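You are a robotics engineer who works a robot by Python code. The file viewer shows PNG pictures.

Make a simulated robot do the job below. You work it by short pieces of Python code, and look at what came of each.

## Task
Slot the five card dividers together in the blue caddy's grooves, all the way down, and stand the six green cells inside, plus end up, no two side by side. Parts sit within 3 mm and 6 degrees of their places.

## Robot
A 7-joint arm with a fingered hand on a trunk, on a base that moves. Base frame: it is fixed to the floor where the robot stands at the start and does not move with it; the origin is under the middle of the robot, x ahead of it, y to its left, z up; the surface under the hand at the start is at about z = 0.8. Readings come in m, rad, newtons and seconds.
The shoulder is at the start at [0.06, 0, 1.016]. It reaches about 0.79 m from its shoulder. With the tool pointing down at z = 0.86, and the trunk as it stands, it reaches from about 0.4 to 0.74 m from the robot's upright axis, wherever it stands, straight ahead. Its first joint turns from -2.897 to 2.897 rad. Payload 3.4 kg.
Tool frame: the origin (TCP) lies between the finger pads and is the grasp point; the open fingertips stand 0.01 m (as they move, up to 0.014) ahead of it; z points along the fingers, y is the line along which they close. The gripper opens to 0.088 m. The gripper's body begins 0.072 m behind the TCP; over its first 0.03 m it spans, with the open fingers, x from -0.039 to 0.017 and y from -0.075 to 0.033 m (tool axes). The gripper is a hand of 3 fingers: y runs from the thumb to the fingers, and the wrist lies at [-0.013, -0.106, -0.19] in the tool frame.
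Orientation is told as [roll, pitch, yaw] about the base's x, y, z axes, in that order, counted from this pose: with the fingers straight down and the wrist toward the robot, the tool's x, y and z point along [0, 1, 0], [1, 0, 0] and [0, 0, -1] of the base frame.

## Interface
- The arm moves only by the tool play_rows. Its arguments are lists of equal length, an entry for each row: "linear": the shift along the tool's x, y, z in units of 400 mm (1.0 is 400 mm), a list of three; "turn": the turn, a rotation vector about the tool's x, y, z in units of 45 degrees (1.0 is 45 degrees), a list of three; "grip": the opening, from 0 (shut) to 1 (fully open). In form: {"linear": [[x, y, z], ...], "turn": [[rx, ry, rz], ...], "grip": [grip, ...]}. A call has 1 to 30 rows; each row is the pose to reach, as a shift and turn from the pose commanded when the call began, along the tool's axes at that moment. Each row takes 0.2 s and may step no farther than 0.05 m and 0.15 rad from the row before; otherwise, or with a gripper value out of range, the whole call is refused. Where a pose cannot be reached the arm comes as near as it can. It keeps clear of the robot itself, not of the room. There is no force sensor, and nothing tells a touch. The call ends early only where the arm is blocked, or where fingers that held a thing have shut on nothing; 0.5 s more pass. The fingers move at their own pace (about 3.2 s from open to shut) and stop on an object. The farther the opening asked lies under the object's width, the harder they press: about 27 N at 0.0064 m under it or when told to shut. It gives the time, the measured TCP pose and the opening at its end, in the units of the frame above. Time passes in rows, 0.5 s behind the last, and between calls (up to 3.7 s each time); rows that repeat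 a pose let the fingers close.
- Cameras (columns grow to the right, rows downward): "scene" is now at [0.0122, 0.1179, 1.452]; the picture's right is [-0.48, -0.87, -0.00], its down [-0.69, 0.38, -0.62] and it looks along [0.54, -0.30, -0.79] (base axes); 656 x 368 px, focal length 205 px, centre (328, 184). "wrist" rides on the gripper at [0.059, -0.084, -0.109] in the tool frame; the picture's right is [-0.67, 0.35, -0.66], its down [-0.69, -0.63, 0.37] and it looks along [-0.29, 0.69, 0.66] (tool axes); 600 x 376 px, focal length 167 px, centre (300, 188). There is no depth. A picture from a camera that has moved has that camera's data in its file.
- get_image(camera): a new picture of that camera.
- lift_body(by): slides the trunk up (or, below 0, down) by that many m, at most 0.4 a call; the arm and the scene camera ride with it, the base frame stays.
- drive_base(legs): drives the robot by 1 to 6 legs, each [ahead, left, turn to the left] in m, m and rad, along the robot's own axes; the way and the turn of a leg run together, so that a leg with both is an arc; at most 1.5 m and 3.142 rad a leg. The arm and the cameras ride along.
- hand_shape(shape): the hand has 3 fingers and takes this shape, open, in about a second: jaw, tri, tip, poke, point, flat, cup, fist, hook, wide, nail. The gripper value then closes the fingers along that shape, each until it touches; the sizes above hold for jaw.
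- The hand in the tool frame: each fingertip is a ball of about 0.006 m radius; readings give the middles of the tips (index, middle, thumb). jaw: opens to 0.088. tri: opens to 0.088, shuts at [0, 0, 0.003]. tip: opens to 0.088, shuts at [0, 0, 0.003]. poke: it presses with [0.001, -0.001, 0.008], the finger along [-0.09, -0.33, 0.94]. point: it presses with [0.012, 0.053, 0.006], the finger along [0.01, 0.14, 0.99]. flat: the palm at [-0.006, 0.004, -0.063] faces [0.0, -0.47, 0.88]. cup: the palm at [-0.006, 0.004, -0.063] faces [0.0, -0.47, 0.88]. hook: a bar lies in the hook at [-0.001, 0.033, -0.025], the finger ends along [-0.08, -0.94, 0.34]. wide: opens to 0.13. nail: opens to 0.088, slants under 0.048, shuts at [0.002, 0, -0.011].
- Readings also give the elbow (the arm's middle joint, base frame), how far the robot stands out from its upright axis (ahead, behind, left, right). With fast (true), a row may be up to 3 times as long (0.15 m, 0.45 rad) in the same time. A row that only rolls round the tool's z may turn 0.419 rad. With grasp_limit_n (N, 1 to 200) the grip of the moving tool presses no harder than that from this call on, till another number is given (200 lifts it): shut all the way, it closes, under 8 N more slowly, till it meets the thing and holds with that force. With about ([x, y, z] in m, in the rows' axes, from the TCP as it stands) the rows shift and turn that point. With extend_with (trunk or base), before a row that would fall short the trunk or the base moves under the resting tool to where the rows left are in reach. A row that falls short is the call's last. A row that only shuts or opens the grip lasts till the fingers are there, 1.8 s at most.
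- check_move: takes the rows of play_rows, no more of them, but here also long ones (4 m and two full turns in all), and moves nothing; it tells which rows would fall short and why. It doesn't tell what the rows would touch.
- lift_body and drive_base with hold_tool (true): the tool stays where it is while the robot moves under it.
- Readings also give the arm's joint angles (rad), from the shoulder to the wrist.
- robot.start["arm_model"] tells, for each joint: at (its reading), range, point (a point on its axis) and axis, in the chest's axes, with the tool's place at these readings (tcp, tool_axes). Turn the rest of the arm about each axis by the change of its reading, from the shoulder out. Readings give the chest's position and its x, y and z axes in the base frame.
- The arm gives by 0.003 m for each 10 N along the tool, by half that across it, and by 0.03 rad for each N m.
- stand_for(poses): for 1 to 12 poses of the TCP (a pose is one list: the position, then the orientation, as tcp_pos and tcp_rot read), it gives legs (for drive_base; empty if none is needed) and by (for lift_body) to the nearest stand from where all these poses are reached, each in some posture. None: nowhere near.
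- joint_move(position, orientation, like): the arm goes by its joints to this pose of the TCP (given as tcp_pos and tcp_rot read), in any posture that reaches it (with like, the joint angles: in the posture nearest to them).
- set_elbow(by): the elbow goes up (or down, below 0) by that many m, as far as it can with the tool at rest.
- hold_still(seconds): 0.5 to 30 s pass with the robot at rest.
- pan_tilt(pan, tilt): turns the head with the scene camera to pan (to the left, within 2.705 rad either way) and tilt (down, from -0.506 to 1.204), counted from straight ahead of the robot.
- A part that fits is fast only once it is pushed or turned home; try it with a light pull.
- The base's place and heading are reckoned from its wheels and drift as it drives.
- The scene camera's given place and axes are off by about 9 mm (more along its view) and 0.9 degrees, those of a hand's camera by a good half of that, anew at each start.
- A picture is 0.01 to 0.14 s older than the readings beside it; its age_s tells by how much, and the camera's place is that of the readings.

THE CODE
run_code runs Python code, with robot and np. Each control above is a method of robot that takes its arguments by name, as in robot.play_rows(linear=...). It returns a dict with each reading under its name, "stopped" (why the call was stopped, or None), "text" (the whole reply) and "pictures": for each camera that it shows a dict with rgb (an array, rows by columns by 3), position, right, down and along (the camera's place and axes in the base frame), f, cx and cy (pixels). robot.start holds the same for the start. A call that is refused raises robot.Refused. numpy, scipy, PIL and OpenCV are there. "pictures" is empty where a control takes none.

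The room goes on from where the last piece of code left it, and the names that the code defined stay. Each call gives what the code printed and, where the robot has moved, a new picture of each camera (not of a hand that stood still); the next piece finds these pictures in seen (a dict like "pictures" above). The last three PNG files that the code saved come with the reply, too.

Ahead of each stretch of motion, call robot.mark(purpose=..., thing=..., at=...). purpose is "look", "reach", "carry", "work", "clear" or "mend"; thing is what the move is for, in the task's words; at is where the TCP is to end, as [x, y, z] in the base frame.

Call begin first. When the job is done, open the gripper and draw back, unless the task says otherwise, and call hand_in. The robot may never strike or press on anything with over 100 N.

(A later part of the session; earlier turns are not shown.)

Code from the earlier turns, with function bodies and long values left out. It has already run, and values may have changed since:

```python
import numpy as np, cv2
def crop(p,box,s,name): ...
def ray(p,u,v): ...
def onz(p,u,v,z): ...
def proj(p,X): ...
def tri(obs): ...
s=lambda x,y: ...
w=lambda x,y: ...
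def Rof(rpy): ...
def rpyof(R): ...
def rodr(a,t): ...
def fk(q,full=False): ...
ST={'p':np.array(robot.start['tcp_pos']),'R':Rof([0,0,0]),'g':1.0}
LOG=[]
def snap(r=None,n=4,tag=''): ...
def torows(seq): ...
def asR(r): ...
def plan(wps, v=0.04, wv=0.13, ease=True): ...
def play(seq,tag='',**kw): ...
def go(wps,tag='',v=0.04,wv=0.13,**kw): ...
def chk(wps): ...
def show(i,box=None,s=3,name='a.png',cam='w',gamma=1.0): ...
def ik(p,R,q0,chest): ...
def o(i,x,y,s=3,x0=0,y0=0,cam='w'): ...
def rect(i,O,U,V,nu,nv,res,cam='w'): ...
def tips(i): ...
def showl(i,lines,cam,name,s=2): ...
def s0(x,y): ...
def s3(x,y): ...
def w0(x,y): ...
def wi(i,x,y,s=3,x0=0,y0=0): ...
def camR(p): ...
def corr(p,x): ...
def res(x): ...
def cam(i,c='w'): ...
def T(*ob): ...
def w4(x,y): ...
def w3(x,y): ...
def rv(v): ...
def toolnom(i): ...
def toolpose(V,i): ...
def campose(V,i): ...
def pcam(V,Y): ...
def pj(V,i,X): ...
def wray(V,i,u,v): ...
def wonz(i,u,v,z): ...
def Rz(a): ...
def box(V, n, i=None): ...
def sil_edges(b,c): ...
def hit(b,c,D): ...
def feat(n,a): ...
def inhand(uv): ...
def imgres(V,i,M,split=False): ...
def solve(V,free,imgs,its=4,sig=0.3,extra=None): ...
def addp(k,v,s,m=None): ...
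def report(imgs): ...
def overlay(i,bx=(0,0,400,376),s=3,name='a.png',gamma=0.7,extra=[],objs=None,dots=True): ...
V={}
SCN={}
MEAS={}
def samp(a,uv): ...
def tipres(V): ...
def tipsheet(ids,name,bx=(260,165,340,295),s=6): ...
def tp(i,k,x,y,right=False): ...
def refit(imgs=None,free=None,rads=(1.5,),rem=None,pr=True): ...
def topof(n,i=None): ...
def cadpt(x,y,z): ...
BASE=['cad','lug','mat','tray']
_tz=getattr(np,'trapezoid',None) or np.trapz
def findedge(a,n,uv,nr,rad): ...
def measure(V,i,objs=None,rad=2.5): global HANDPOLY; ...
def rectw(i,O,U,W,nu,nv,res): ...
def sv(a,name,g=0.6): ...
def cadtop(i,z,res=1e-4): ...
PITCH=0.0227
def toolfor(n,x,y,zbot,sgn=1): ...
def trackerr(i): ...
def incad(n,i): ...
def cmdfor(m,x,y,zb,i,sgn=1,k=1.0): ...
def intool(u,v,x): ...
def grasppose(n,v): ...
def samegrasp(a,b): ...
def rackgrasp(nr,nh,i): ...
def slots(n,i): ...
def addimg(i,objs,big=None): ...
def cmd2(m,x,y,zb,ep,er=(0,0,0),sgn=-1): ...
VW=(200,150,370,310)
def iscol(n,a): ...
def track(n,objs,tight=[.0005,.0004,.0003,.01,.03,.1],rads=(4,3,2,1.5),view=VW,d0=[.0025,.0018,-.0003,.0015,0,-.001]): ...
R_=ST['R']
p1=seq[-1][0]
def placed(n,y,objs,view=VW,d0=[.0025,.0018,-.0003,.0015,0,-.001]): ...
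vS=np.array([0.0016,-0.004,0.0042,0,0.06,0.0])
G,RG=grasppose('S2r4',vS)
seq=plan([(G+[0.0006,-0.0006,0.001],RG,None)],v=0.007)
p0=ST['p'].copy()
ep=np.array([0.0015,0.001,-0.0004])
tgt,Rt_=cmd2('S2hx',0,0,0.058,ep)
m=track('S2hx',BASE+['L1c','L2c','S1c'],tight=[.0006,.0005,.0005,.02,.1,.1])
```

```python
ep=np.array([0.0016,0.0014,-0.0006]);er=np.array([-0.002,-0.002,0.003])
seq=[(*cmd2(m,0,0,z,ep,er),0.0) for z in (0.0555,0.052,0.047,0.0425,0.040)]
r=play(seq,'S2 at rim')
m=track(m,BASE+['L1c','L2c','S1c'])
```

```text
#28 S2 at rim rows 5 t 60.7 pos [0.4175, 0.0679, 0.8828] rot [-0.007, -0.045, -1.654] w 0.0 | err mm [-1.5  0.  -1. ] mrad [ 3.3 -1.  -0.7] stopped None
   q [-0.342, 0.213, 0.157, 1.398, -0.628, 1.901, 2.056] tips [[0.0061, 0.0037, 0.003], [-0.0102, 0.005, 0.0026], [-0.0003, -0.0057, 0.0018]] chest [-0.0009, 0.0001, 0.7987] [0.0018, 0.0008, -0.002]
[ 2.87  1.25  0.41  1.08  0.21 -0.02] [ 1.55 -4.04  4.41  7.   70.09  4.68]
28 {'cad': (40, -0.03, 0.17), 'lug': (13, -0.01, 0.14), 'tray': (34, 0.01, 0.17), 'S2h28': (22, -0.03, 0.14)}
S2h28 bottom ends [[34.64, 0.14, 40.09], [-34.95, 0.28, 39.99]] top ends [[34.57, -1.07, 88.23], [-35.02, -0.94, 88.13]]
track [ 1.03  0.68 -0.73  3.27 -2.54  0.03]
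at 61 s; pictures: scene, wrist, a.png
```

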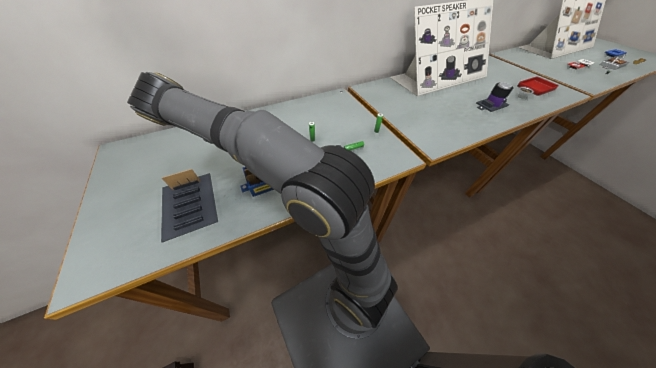

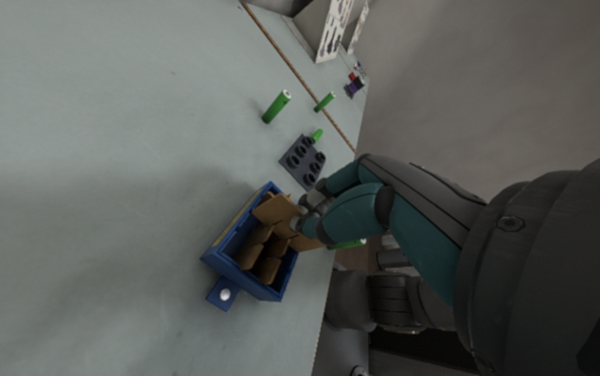

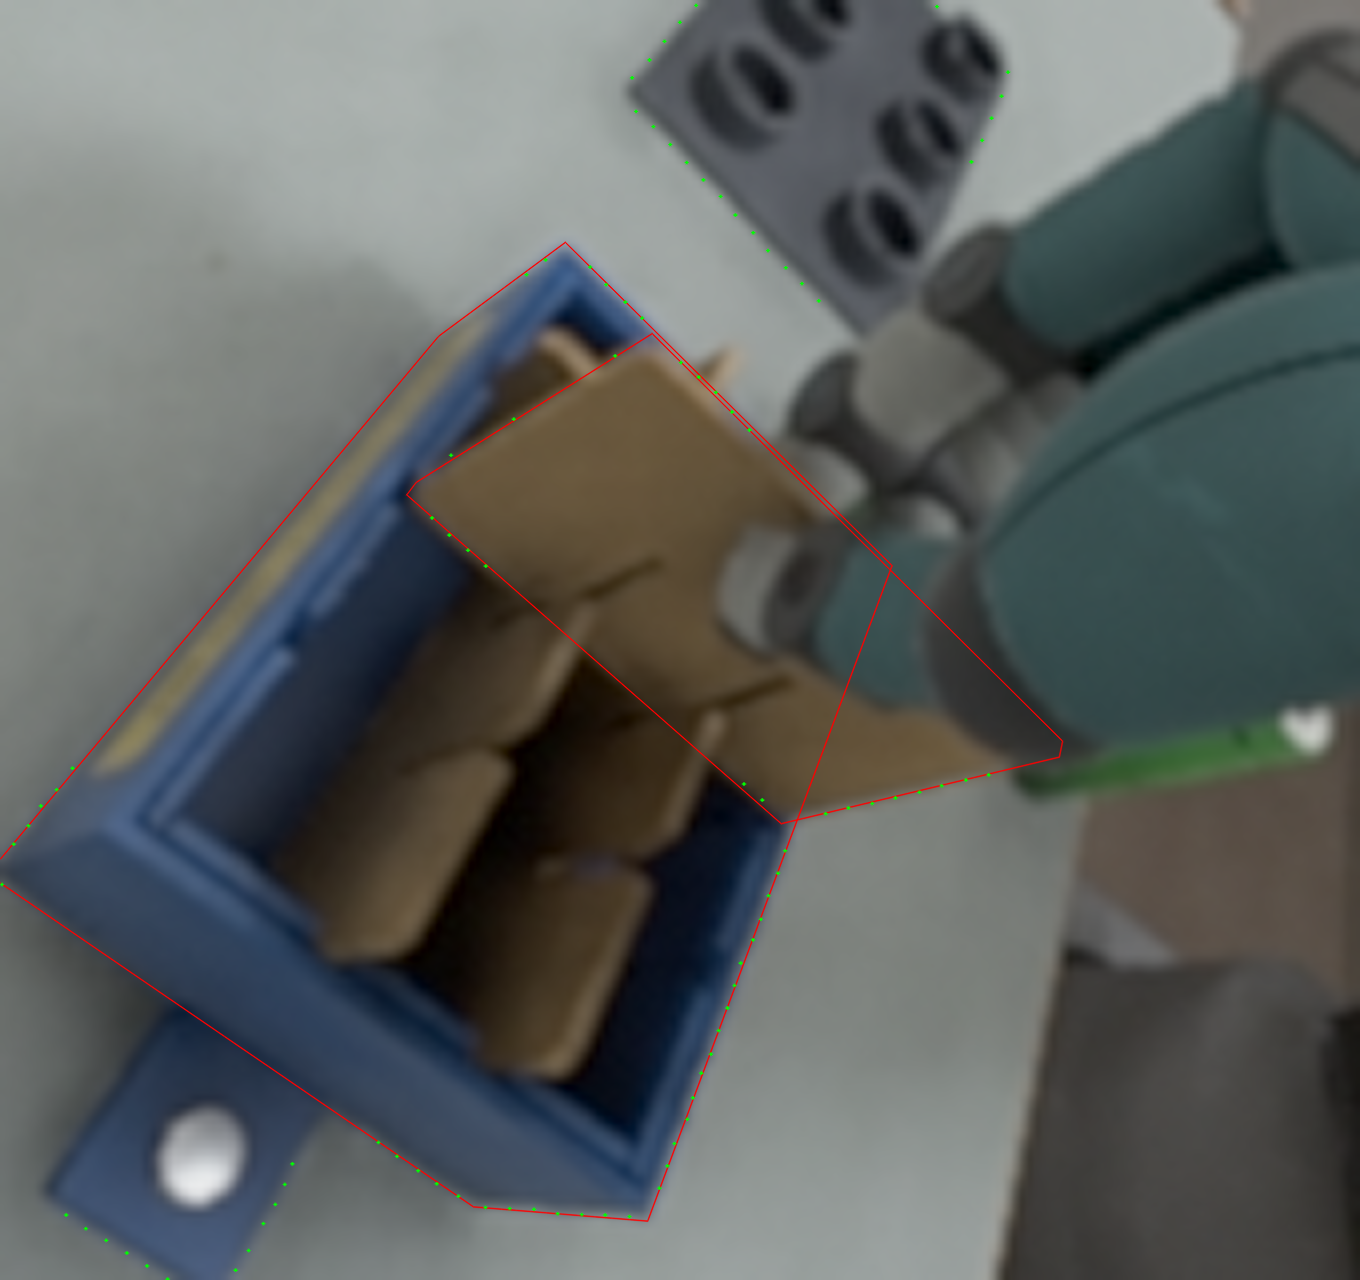

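```python
ep=np.array([0.0011,0.001,-0.0006]);er=np.array([0.0,-0.002,0.0])
robot.mark(purpose='work',thing='second short card divider',at=cmd2(m,0,0,0.0175,ep,er)[0].tolist())
seq=[(*cmd2(m,0,0,z,ep,er),0.0) for z in (0.038,0.0355,0.032,0.0285,0.025,0.021,0.0175)]
r=play(seq,'S2 in')
m=track(m,BASE+['L1c','L2c','S1c'],tight=[.0007,.0005,.001,.03,.03,.1])
```

```text
#29 S2 in rows 7 t 62.4 pos [0.4173, 0.0693, 0.8626] rot [-0.01, -0.074, -1.653] w 0.0 | err mm [-1.9  0.9  1.5] mrad [-3.6  1.5 -1.9] stopped None
   q [-0.353, 0.229, 0.159, 1.456, -0.637, 1.864, 2.103] tips [[0.005, 0.0041, 0.0031], [-0.0084, 0.0046, 0.0032], [-0.0003, -0.0057, 0.0018]] chest [-0.0011, 0.0, 0.7989] [0.0018, 0.0008, -0.002]
[ 3.37  1.3  -0.05  1.2   0.11  0.08] [  1.57  -4.     4.41  -5.64  74.03 -10.22]
29 {'cad': (41, -0.01, 0.14), 'lug': (9, -0.04, 0.13), 'tray': (29, -0.0, 0.11), 'S2h29': (8, -0.03, 0.25)}
S2h29 bottom ends [[34.7, -0.12, 18.65], [-34.87, 1.08, 19.62]] top ends [[35.38, -0.2, 66.8], [-34.2, 1.0, 67.77]]
track [ 1.67  1.36  1.02 -2.15  0.06 -1.93]
at 62 s; pictures: scene, wrist, a.png
```

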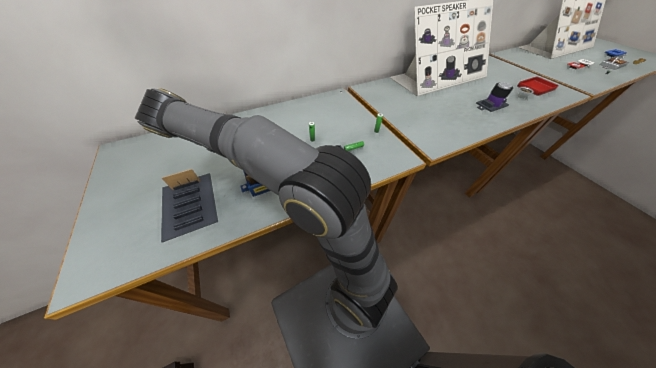

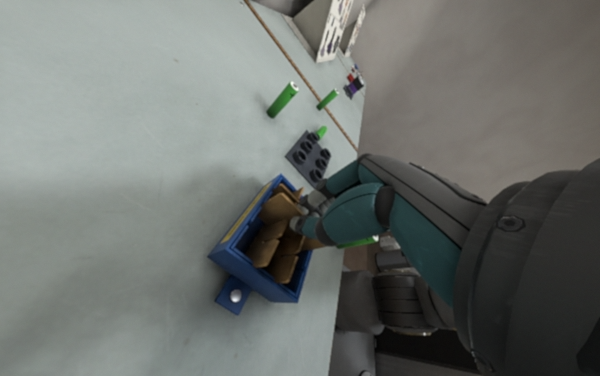

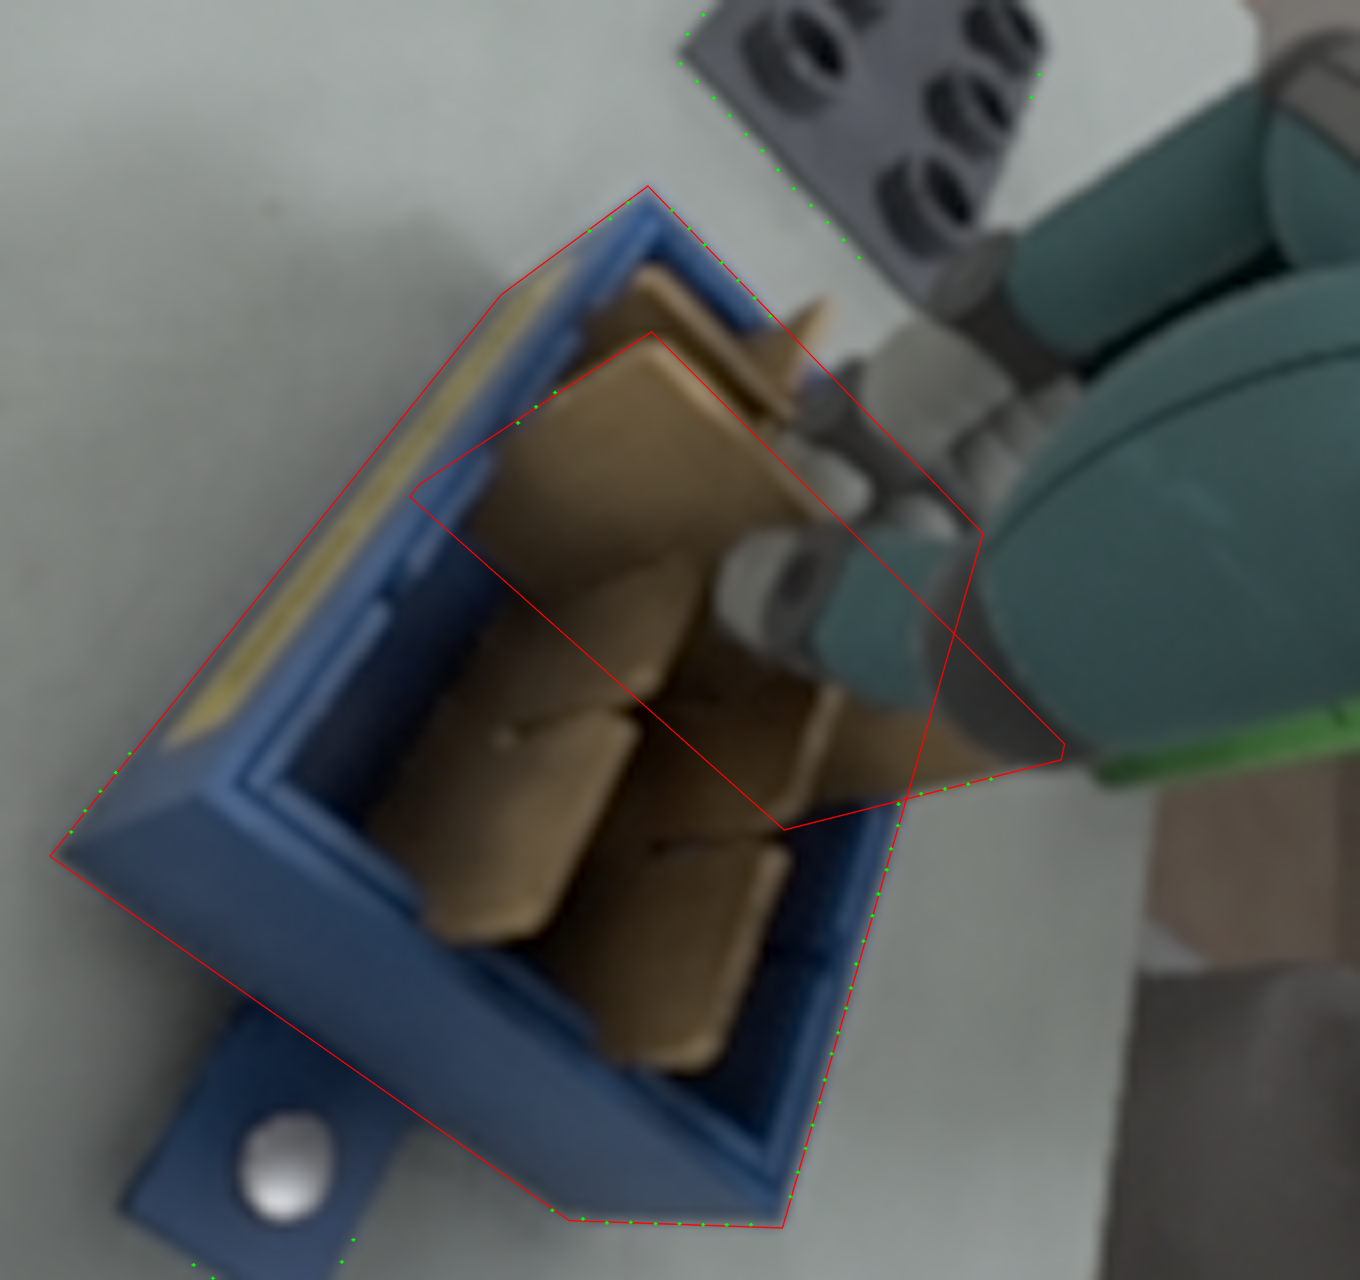

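```python
robot.mark(purpose='clear',thing='second short card divider',at=(ST['p']+[0,0,0.002]).tolist())
r=play([(ST['p']+[0,0,0.0015],ST['R'],0.14)],'S2 released')
placed('S2c',0,BASE+['L1c','L2c','S1c'])
```

```text
#30 S2 released rows 1 t 63.1 pos [0.4193, 0.0693, 0.8629] rot [-0.011, -0.07, -1.653] w 0.0029 | err mm [0.1 0.9 0.3] mrad [ 0.4  2.1 -2. ] stopped None
   q [-0.354, 0.232, 0.159, 1.452, -0.637, 1.866, 2.103] tips [[0.0047, 0.006, 0.0024], [-0.0084, 0.0063, 0.0032], [-0.0002, -0.0082, 0.0025]] chest [-0.001, 0.0001, 0.7987] [0.0018, 0.0008, -0.002]
[ 2.35  1.64  0.22  0.6   0.12 -0.86] [-0.09  0.1  48.9   0.23 -0.41 -0.8 ] [ 0.25  0.27  0.82  5.99 19.3   3.82]
30 {'cad': (43, 0.02, 0.16), 'lug': (10, -0.08, 0.12), 'tray': (30, 0.0, 0.09), 'S2c': (4, -0.09, 0.17)}
track [ 2.11  2.28 -0.38 -0.84  0.69 -1.99]
at 63 s; pictures: scene, wrist, a.png
```

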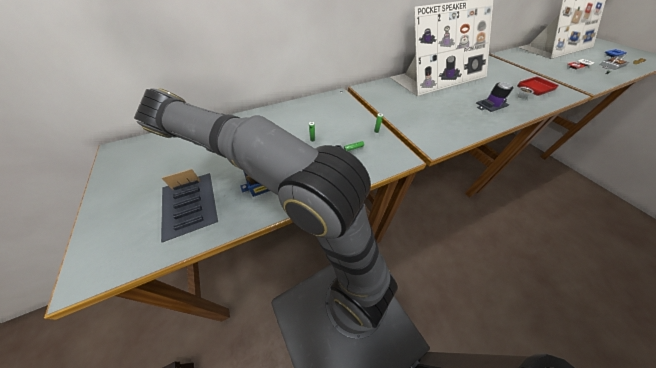

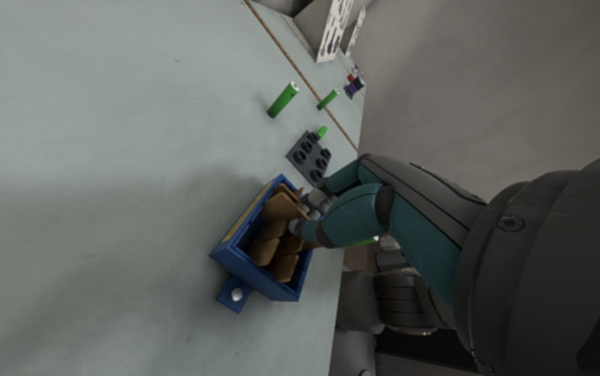

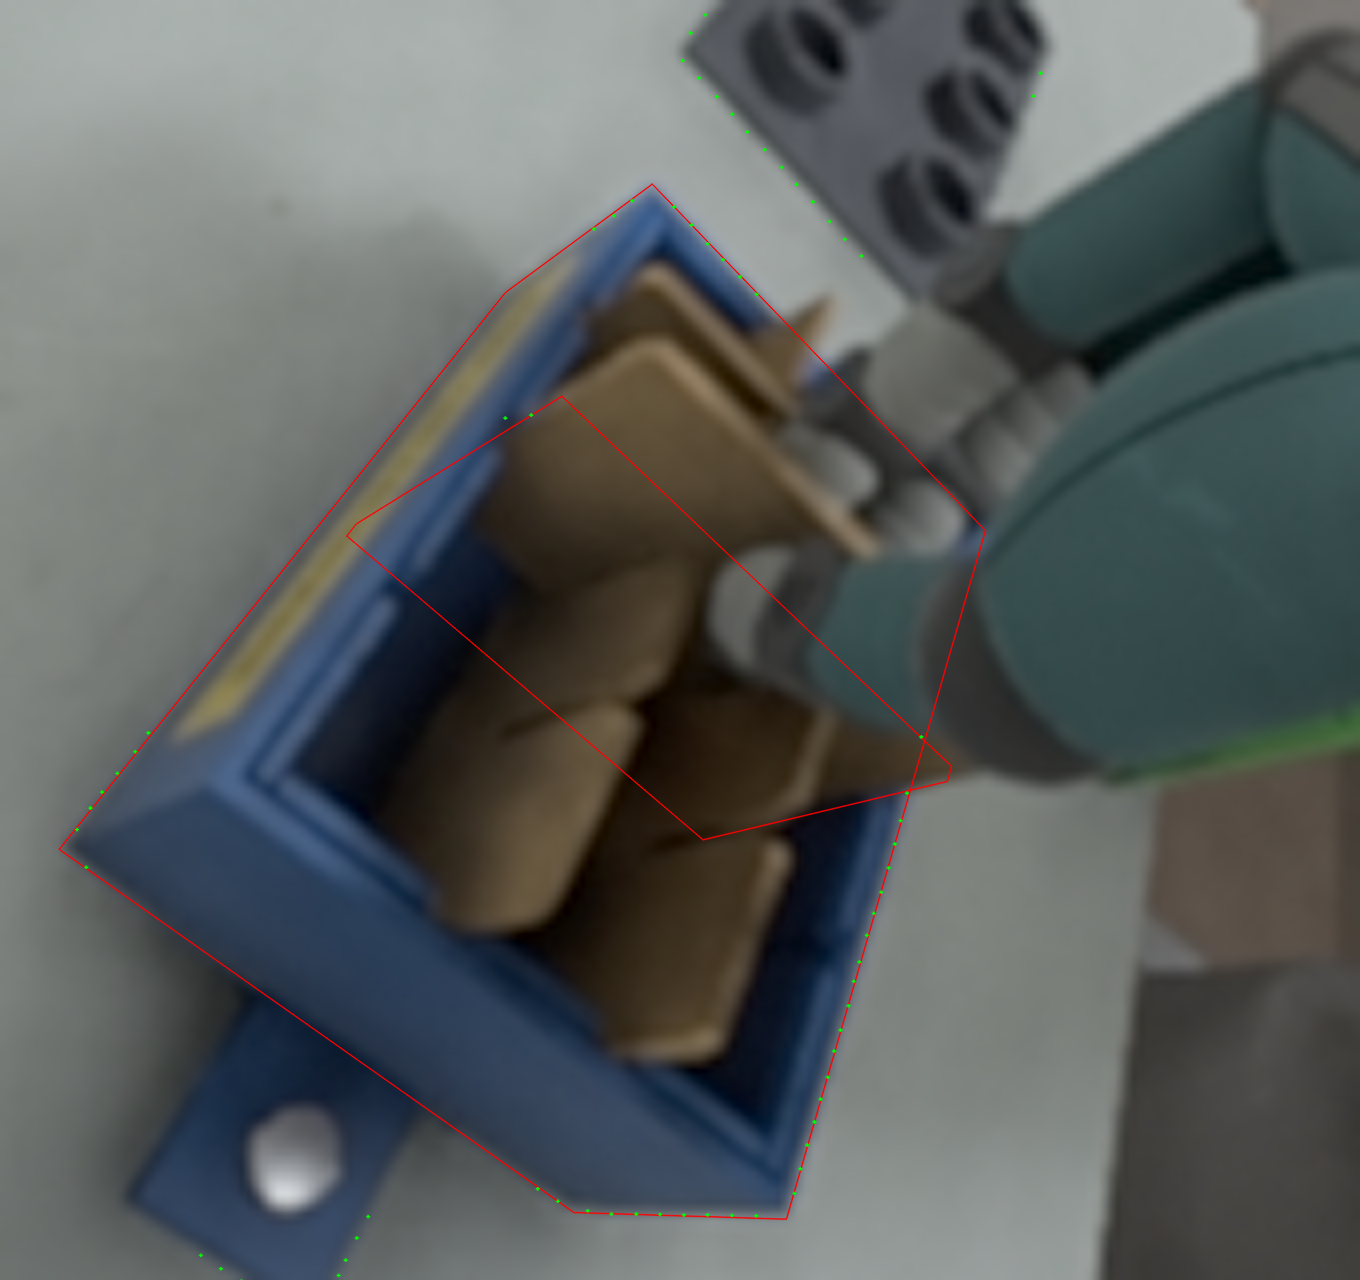

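```python
i=snap(r,tag='recheck');LOG[i]['r']=dict(LOG[i]['r'],width=0.012)
placed('S2c',0,BASE+['L1c','L2c','S1c'])
```

```text
[ 2.13  2.13 -0.51  0.74  0.04 -0.69] [ 0.06 -0.01 52.3   0.06  1.87 -0.06] [ 0.27  0.29  9.99  6.   18.53  3.99]
31 {'cad': (43, -0.01, 0.14), 'lug': (8, -0.09, 0.16), 'tray': (29, 0.01, 0.11), 'S2c': (2, -0.2, 0.57)}
track [ 2.58  2.58 -0.72 -0.12  1.11 -1.2 ]
at 64 s; pictures: a.png
```

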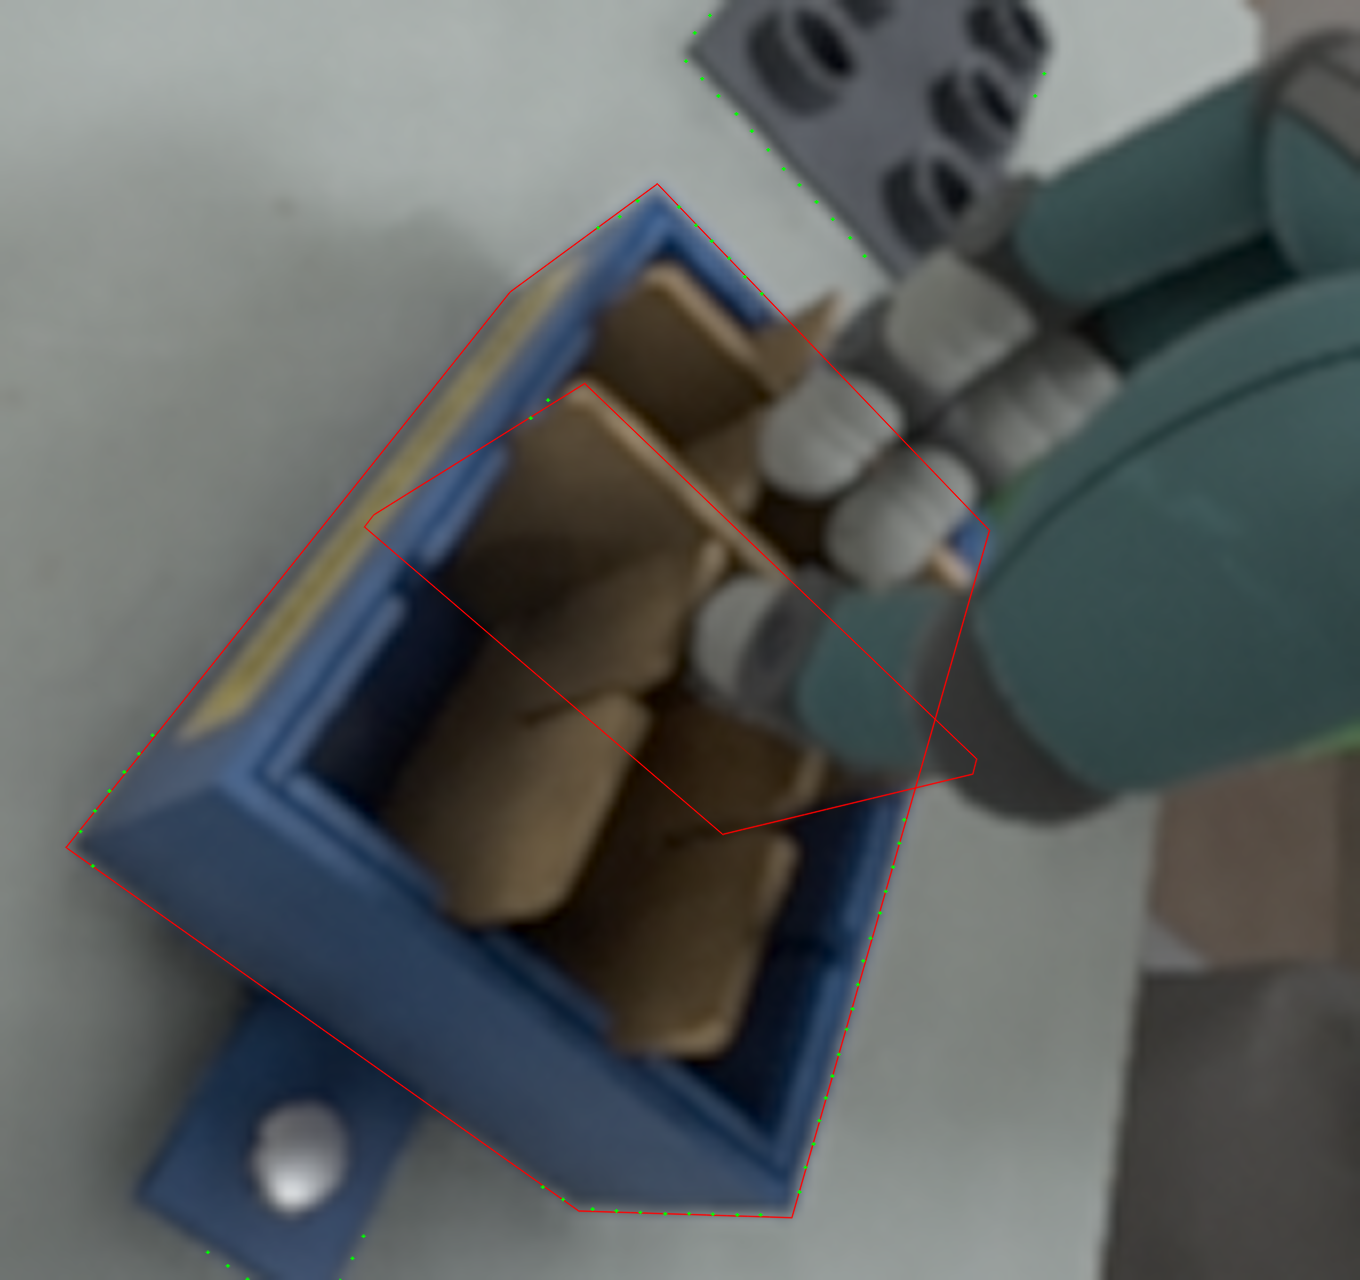

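```python
for i in (29,30): SCN.pop(i);MEAS.pop(i)
refit(imgs=[14,15,16,18,19,25,26],free=['S3r3'])
vS=np.array([0.0016,-0.0035,0.0042,0,0.06,0.0])
G,RG=grasppose('S3r3',vS);p0=ST['p'].copy();G=G+[0.0005,-0.0006,0.0008]
robot.mark(purpose='reach',thing='third short card divider',at=G.tolist())
seq=plan([(p0+[0,0.002,0.02],None,None,0.012),(G+[-0.008,-0.025,0.036],RG,None),(G+[0,0,0.018],RG,None,0.02),(G,RG,None,0.007)],wv=0.14)
seq.append((seq[-1][0],RG,0.0))
r=play(seq,'grasp S3');i=len(LOG)-1
addp('S3h',vS,[.001,.001,.001,.02,.05,.05]);addimg(i,BASE+['S3h']);rackgrasp('S3r3','S3h',i)
refit(imgs=[i],free=['d%d'%i,'S3h'],rads=(3,2,1.5));report([i]);overlay(i,(240,160,380,290),7,'b.png')
addp('S3hx',np.r_[V['S3h'][:3],0.0,0.065,0.0],1)
p0=ST['p'].copy();ep=np.array([0.0016,0.0014,-0.0006]);tgt,Rt_=cmd2('S3hx',0,PITCH,0.058,ep,[0,-0.004,0.001])
seqc=plan([(p0+[0,0,0.016],None,None,0.009),(p0+[-0.006,-0.015,0.05],None,None,0.022),(tgt+[0.003,0.012,0.014],Rz(0.1)@Rt_,None,0.04),(tgt,Rt_,None,0.010)],wv=0.14)
print(robot.check_move(**torows(seqc))['text'])
```

```text
S3r3 [505.27 262.25 -78.73 -18.21] [0.2  0.05 1.94 4.28]
#32 grasp S3 rows 19 t 69.1 pos [0.5042, 0.2671, 0.8478] rot [-0.005, -0.078, -0.08] w 0.002 | err mm [0.3 1.8 0.7] mrad [-5.   0.6 -1.7] stopped None
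   q [-0.422, 0.291, 0.325, 1.436, -0.719, 0.991, 1.061] tips [[0.0039, 0.0043, 0.0026], [-0.0098, 0.0049, 0.0026], [-0.0005, -0.0048, 0.0016]] chest [-0.0009, 0.0002, 0.7987] [0.0018, 0.0008, -0.002]
d32 [-0.49 -0.15 -0.17  0.08 -0.09 -0.37] [0.11 0.06 0.11 1.06 1.19 0.52]
S3h [  2.7   -4.9    3.42  12.27  94.67 -21.38] [0.22 0.15 0.24 4.33 7.25 4.18]
32 {'cad': (21, -0.02, 0.12), 'lug': (3, -0.1, 0.25), 'mat': (135, 0.01, 0.1), 'S3h': (23, -0.04, 0.21)}
every row is in reach
fingertips at the last pose, as now bent (base frame): [[0.424, 0.088, 0.9], [0.411, 0.088, 0.899], [0.421, 0.097, 0.901]]
at 69 s; pictures: scene, wrist, b.png
```

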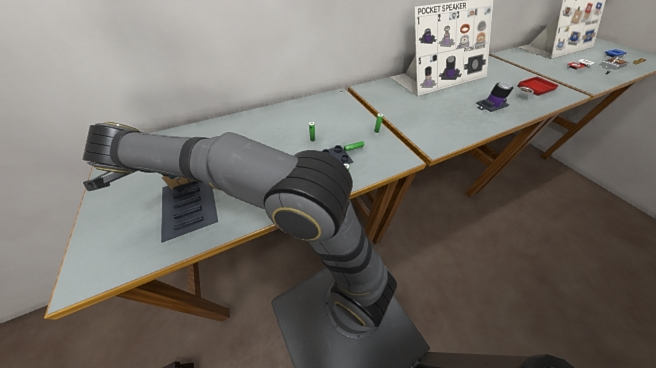

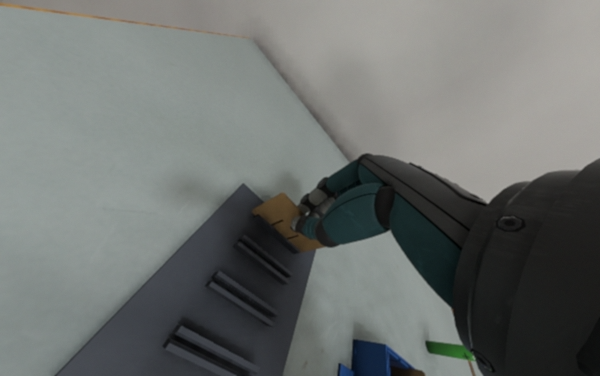

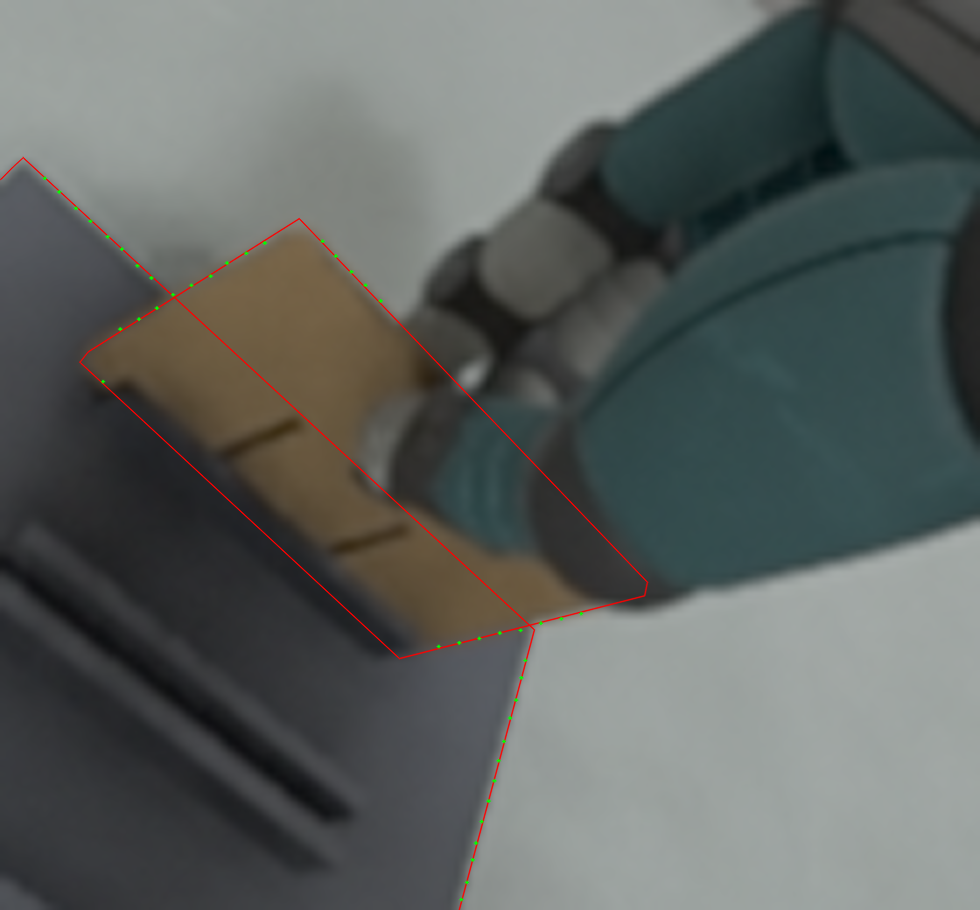

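```python
robot.mark(purpose='carry',thing='third short card divider',at=toolfor('S3hx',0,PITCH,0.018,-1)[0].tolist())
r=play(seqc,'S3 above caddy')
m=track('S3hx',BASE+['L1c','L2c','S1c','S2c'],tight=[.0006,.0005,.0005,.02,.1,.1])
```

```text
#33 S3 above caddy rows 16 t 72.8 pos [0.4213, 0.0914, 0.9016] rot [-0.002, -0.068, -1.65] w 0.0002 | err mm [-0.1 -0.4 -1. ] mrad [-2.8 -1.8 -2.2] stopped None
   q [-0.449, 0.286, 0.108, 1.25, -0.649, 1.997, 2.051] tips [[0.0053, 0.0049, 0.003], [-0.0088, 0.0041, 0.0035], [0.0003, -0.0047, 0.0018]] chest [-0.0009, 0.0001, 0.7987] [0.0018, 0.0008, -0.002]
[2.38 2.04 0.4  1.08 0.72 0.68] [  2.27  -5.1    3.36 -11.12  99.62 -64.6 ]
33 {'cad': (30, 0.03, 0.17), 'lug': (3, 0.07, 0.16), 'tray': (34, 0.05, 0.13), 'mat': (54, -0.0, 0.1), 'S3h33': (20, -0.02, 0.08)}
S3h33 bottom ends [[34.39, 21.66, 57.33], [-35.04, 26.38, 58.15]] top ends [[34.84, 20.08, 105.46], [-34.59, 24.8, 106.27]]
track [ 1.88  0.67 -0.81 -1.97 -2.1  -2.21]
at 73 s; pictures: scene, wrist, a.png
```

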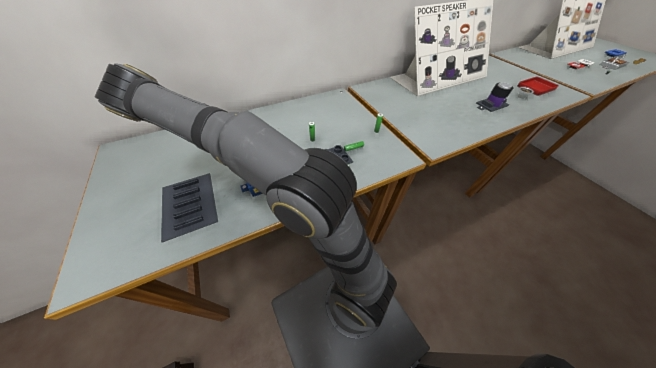

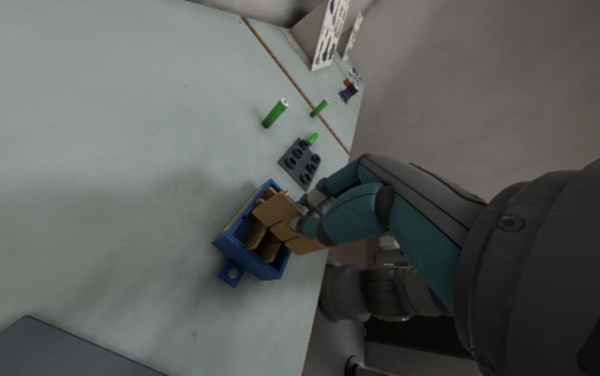

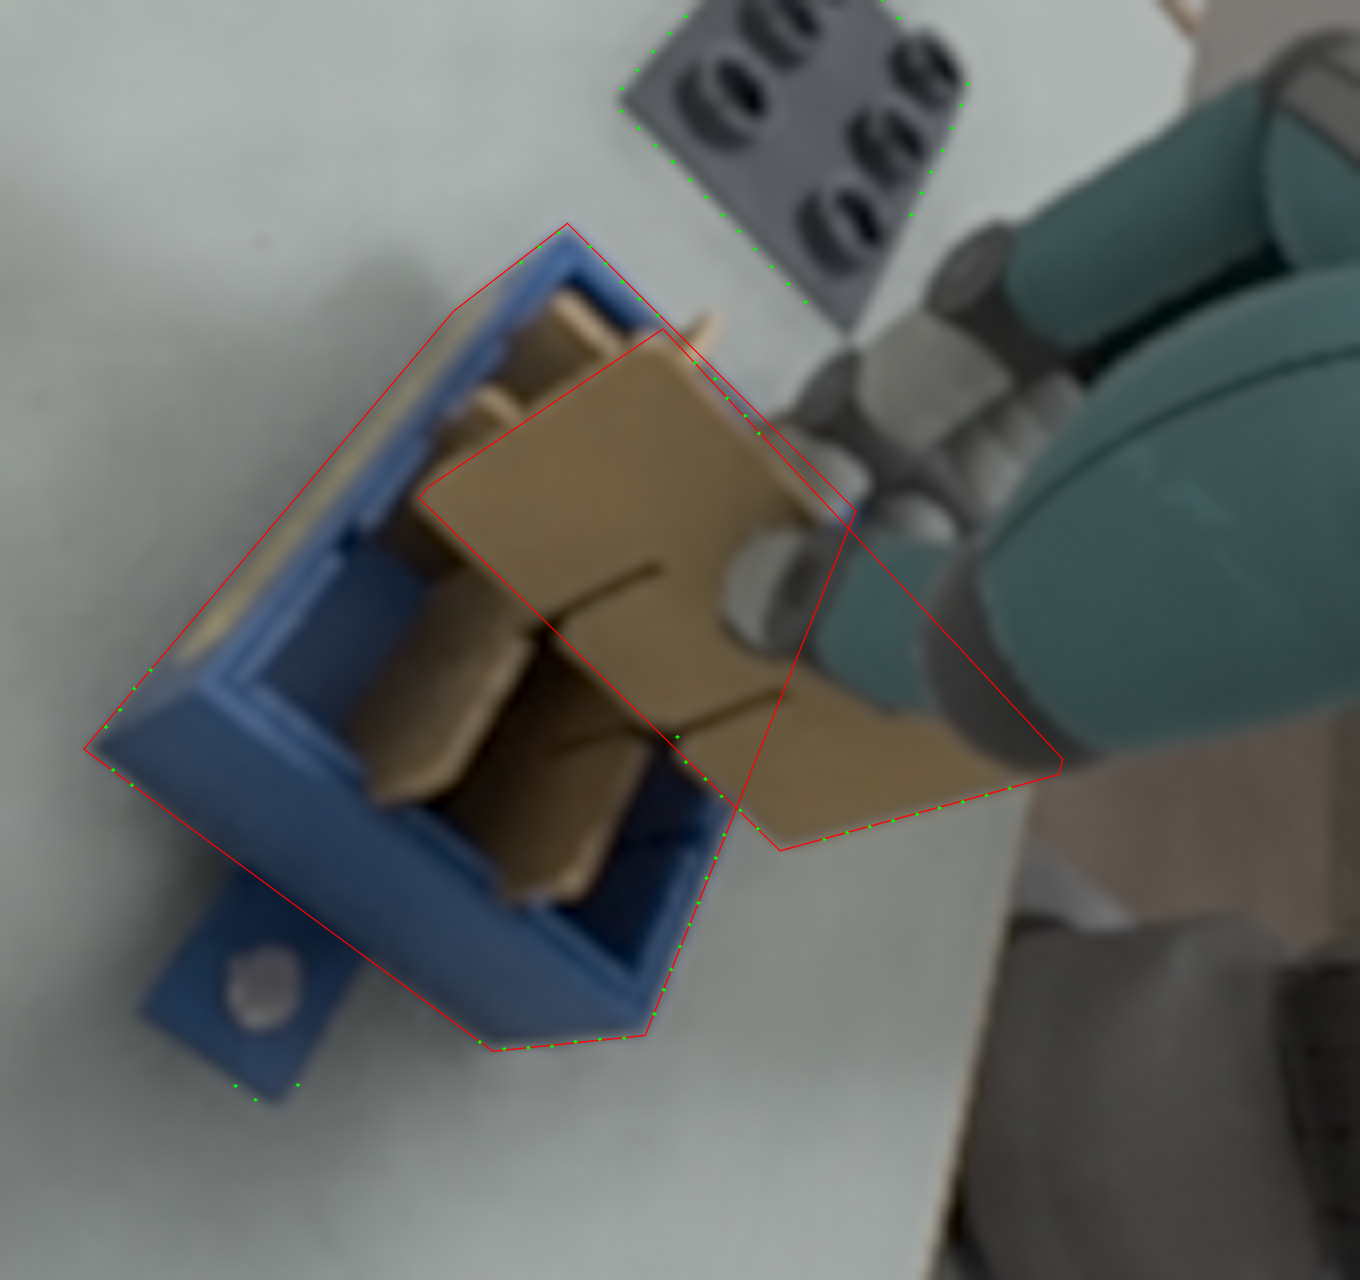

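```python
def extra_meas(i,m):
    C,R,h=box(V,m,i);a=LOG[i]['w']['avg'];Ls=[];Us=[];Ns=[]
    def line(A,E,n):
        L=np.array(A)+np.linspace(0,1,n)[:,None]*(np.array(E)-A);X=C+(L*h)@R.T;uv=pj(V,i,X)
        t=uv[-1]-uv[0];t/=np.linalg.norm(t);nr=np.array([t[1],-t[0]])
        if (pj(V,i,C)[0]-uv[0])@nr>0: nr=-nr
        return L,uv,nr
    ss=np.arange(-4,4.01,.25)
    for A,E,n in [([1,1,-.8],[1,1,.7],8),([-1,.85,-1],[-1,.5,-1],4),([-1,.15,-1],[-1,-.15,-1],4)]:
        L,uv,nr=line(A,E,n)
        for l,u in zip(L,uv):
            f=(samp(a,u+ss[:,None]*nr)[:,0].clip(0)/255)**2.2;g=f[:-4]-f[4:];k=g[9:-9].argmax()+11
            fi,fo=f[k-7],f[k+7]
            if fo<0.45*fi and abs(f[k+9]-fo)<0.15*fi: Ls.append(l);Ns.append(nr);Us.append(u+nr*(ss[k-7]+_tz(np.clip((f[k-7:k+8]-fo)/(fi-fo),-.1,1.1),dx=.25)))
    zb=(C[2]-h[2]-V['zt'][0]);z0=max(-0.7,(0.056-zb)/h[2]-1)
    if z0<-0.2:
      for y in(1,-1):
        L,uv,nr=line([-1,y*PITCH/2/h[1],z0],[-1,y*PITCH/2/h[1],-.12],4)
        for l,u in zip(L,uv):
            f=(samp(a,u+ss[:,None]*nr)[:,0].clip(0)/255)**2.2;k=f[9:-9].argmin()+9;bg=np.linspace(f[k-8],f[k+8],17);d=np.clip(bg-f[k-8:k+9],0,None)
            if d.max()>0.25*bg.mean(): Ls.append(l);Ns.append(nr);Us.append(u+nr*(d@ss[k-8:k+9])/d.sum())
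    if Ls:
        old=MEAS[i].get(m);new=(np.array(Ls),np.array(Us),np.array(Ns))
        MEAS[i][m]=new if old is None else tuple(np.vstack([x,y]) for x,y in zip(old,new))
def fine(m):
    i=len(LOG)-1
    for _ in range(2):
        MEAS[i]=measure(V,i,['cad','lug','tray','mat',m],1.5);extra_meas(i,m);sd=solve(V,['d%d'%i,m],[i])
    print(np.round(V[m]*1e3,2),np.round(sd[m]*1e3,2));report([i]);incad(m,i);overlay(i,VW,8,'a.png',objs=['cad',m])
fine(m)
```

```text
[  1.86  -4.21   3.93 -14.53 102.55 -67.97] [0.28 0.23 0.35 6.6  4.41 5.49]
33 {'cad': (30, 0.03, 0.17), 'lug': (3, 0.07, 0.16), 'tray': (34, 0.05, 0.13), 'mat': (54, 0.0, 0.1), 'S3h33': (42, -0.03, 0.18)}
S3h33 bottom ends [[35.12, 22.13, 57.76], [-34.29, 27.1, 58.81]] top ends [[35.73, 20.4, 105.88], [-33.68, 25.37, 106.93]]
at 73 s; pictures: a.png
```

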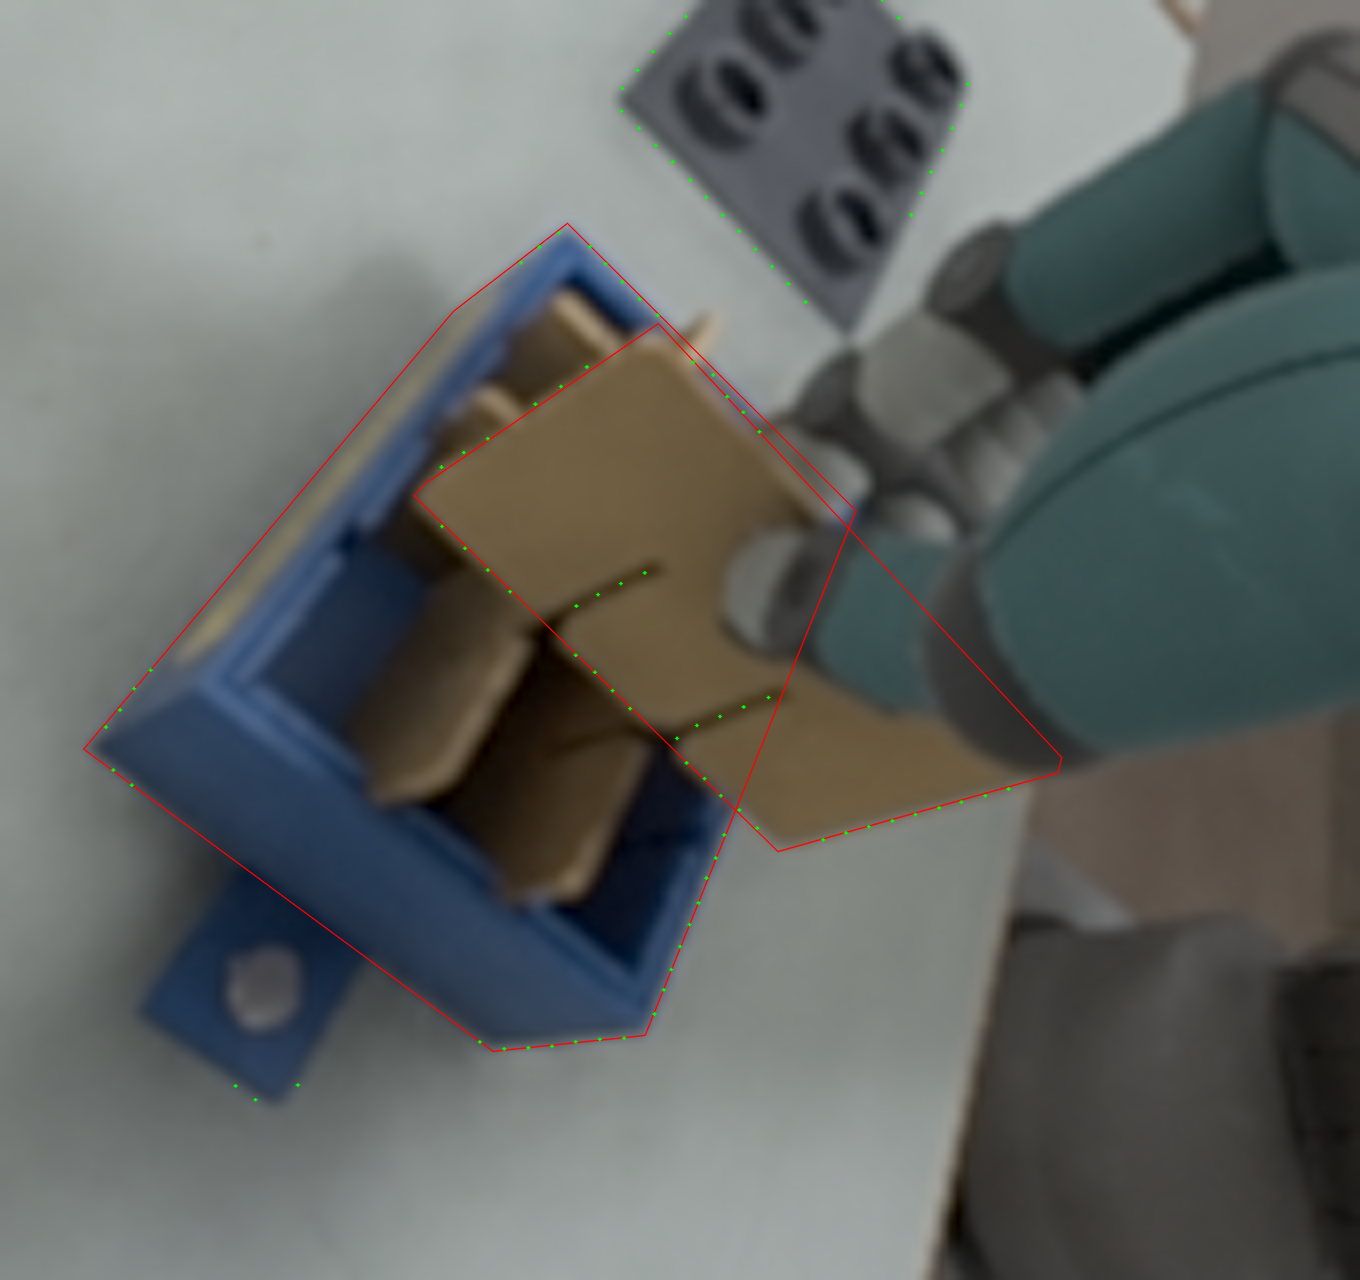

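```python
ep=np.array([0.0014,0.001,-0.0006]);er=np.array([0,-0.002,-0.004])
seq=[(*cmd2(m,0,PITCH,z,ep,er),0.0) for z in (0.057,0.055,0.0515,0.047,0.0425,0.040)]
r=play(seq,'S3 at rim')
m=track(m,BASE+['L1c','L2c','S1c','S2c']);fine(m)
```

```text
#34 S3 at rim rows 6 t 74.3 pos [0.4199, 0.0924, 0.8833] rot [0.007, -0.106, -1.579] w 0.0001 | err mm [-0.9  0.8 -0.8] mrad [-3.   2.1 -4. ] stopped None
   q [-0.464, 0.25, 0.119, 1.374, -0.682, 1.913, 2.061] tips [[0.0053, 0.0049, 0.003], [-0.0088, 0.0041, 0.0035], [0.0003, -0.0047, 0.0018]] chest [-0.0009, 0.0001, 0.7987] [0.0018, 0.0008, -0.002]
[ 2.89  1.94 -0.01  1.54 -0.15 -0.63] [  1.38  -3.89   4.05 -19.31  94.15 -68.96]
34 {'cad': (32, 0.05, 0.12), 'tray': (23, -0.03, 0.08), 'mat': (48, 0.01, 0.09), 'S3h34': (20, -0.1, 0.18)}
S3h34 bottom ends [[34.84, 23.47, 39.8], [-34.75, 23.49, 40.21]] top ends [[35.13, 24.04, 87.94], [-34.47, 24.06, 88.36]]
track [ 1.5   1.82 -0.69 -3.12 -0.28 -2.97]
[  1.34  -3.92   4.11 -20.05  93.1  -67.43] [0.31 0.17 0.28 5.6  8.29 4.21]
34 {'cad': (32, 0.05, 0.12), 'tray': (23, -0.03, 0.08), 'mat': (48, 0.01, 0.09), 'S3h34': (42, -0.05, 0.2)}
S3h34 bottom ends [[34.78, 23.5, 39.82], [-34.81, 23.42, 40.29]] top ends [[35.1, 24.12, 87.97], [-34.49, 24.04, 88.44]]
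at 74 s; pictures: scene, wrist, a.png
```

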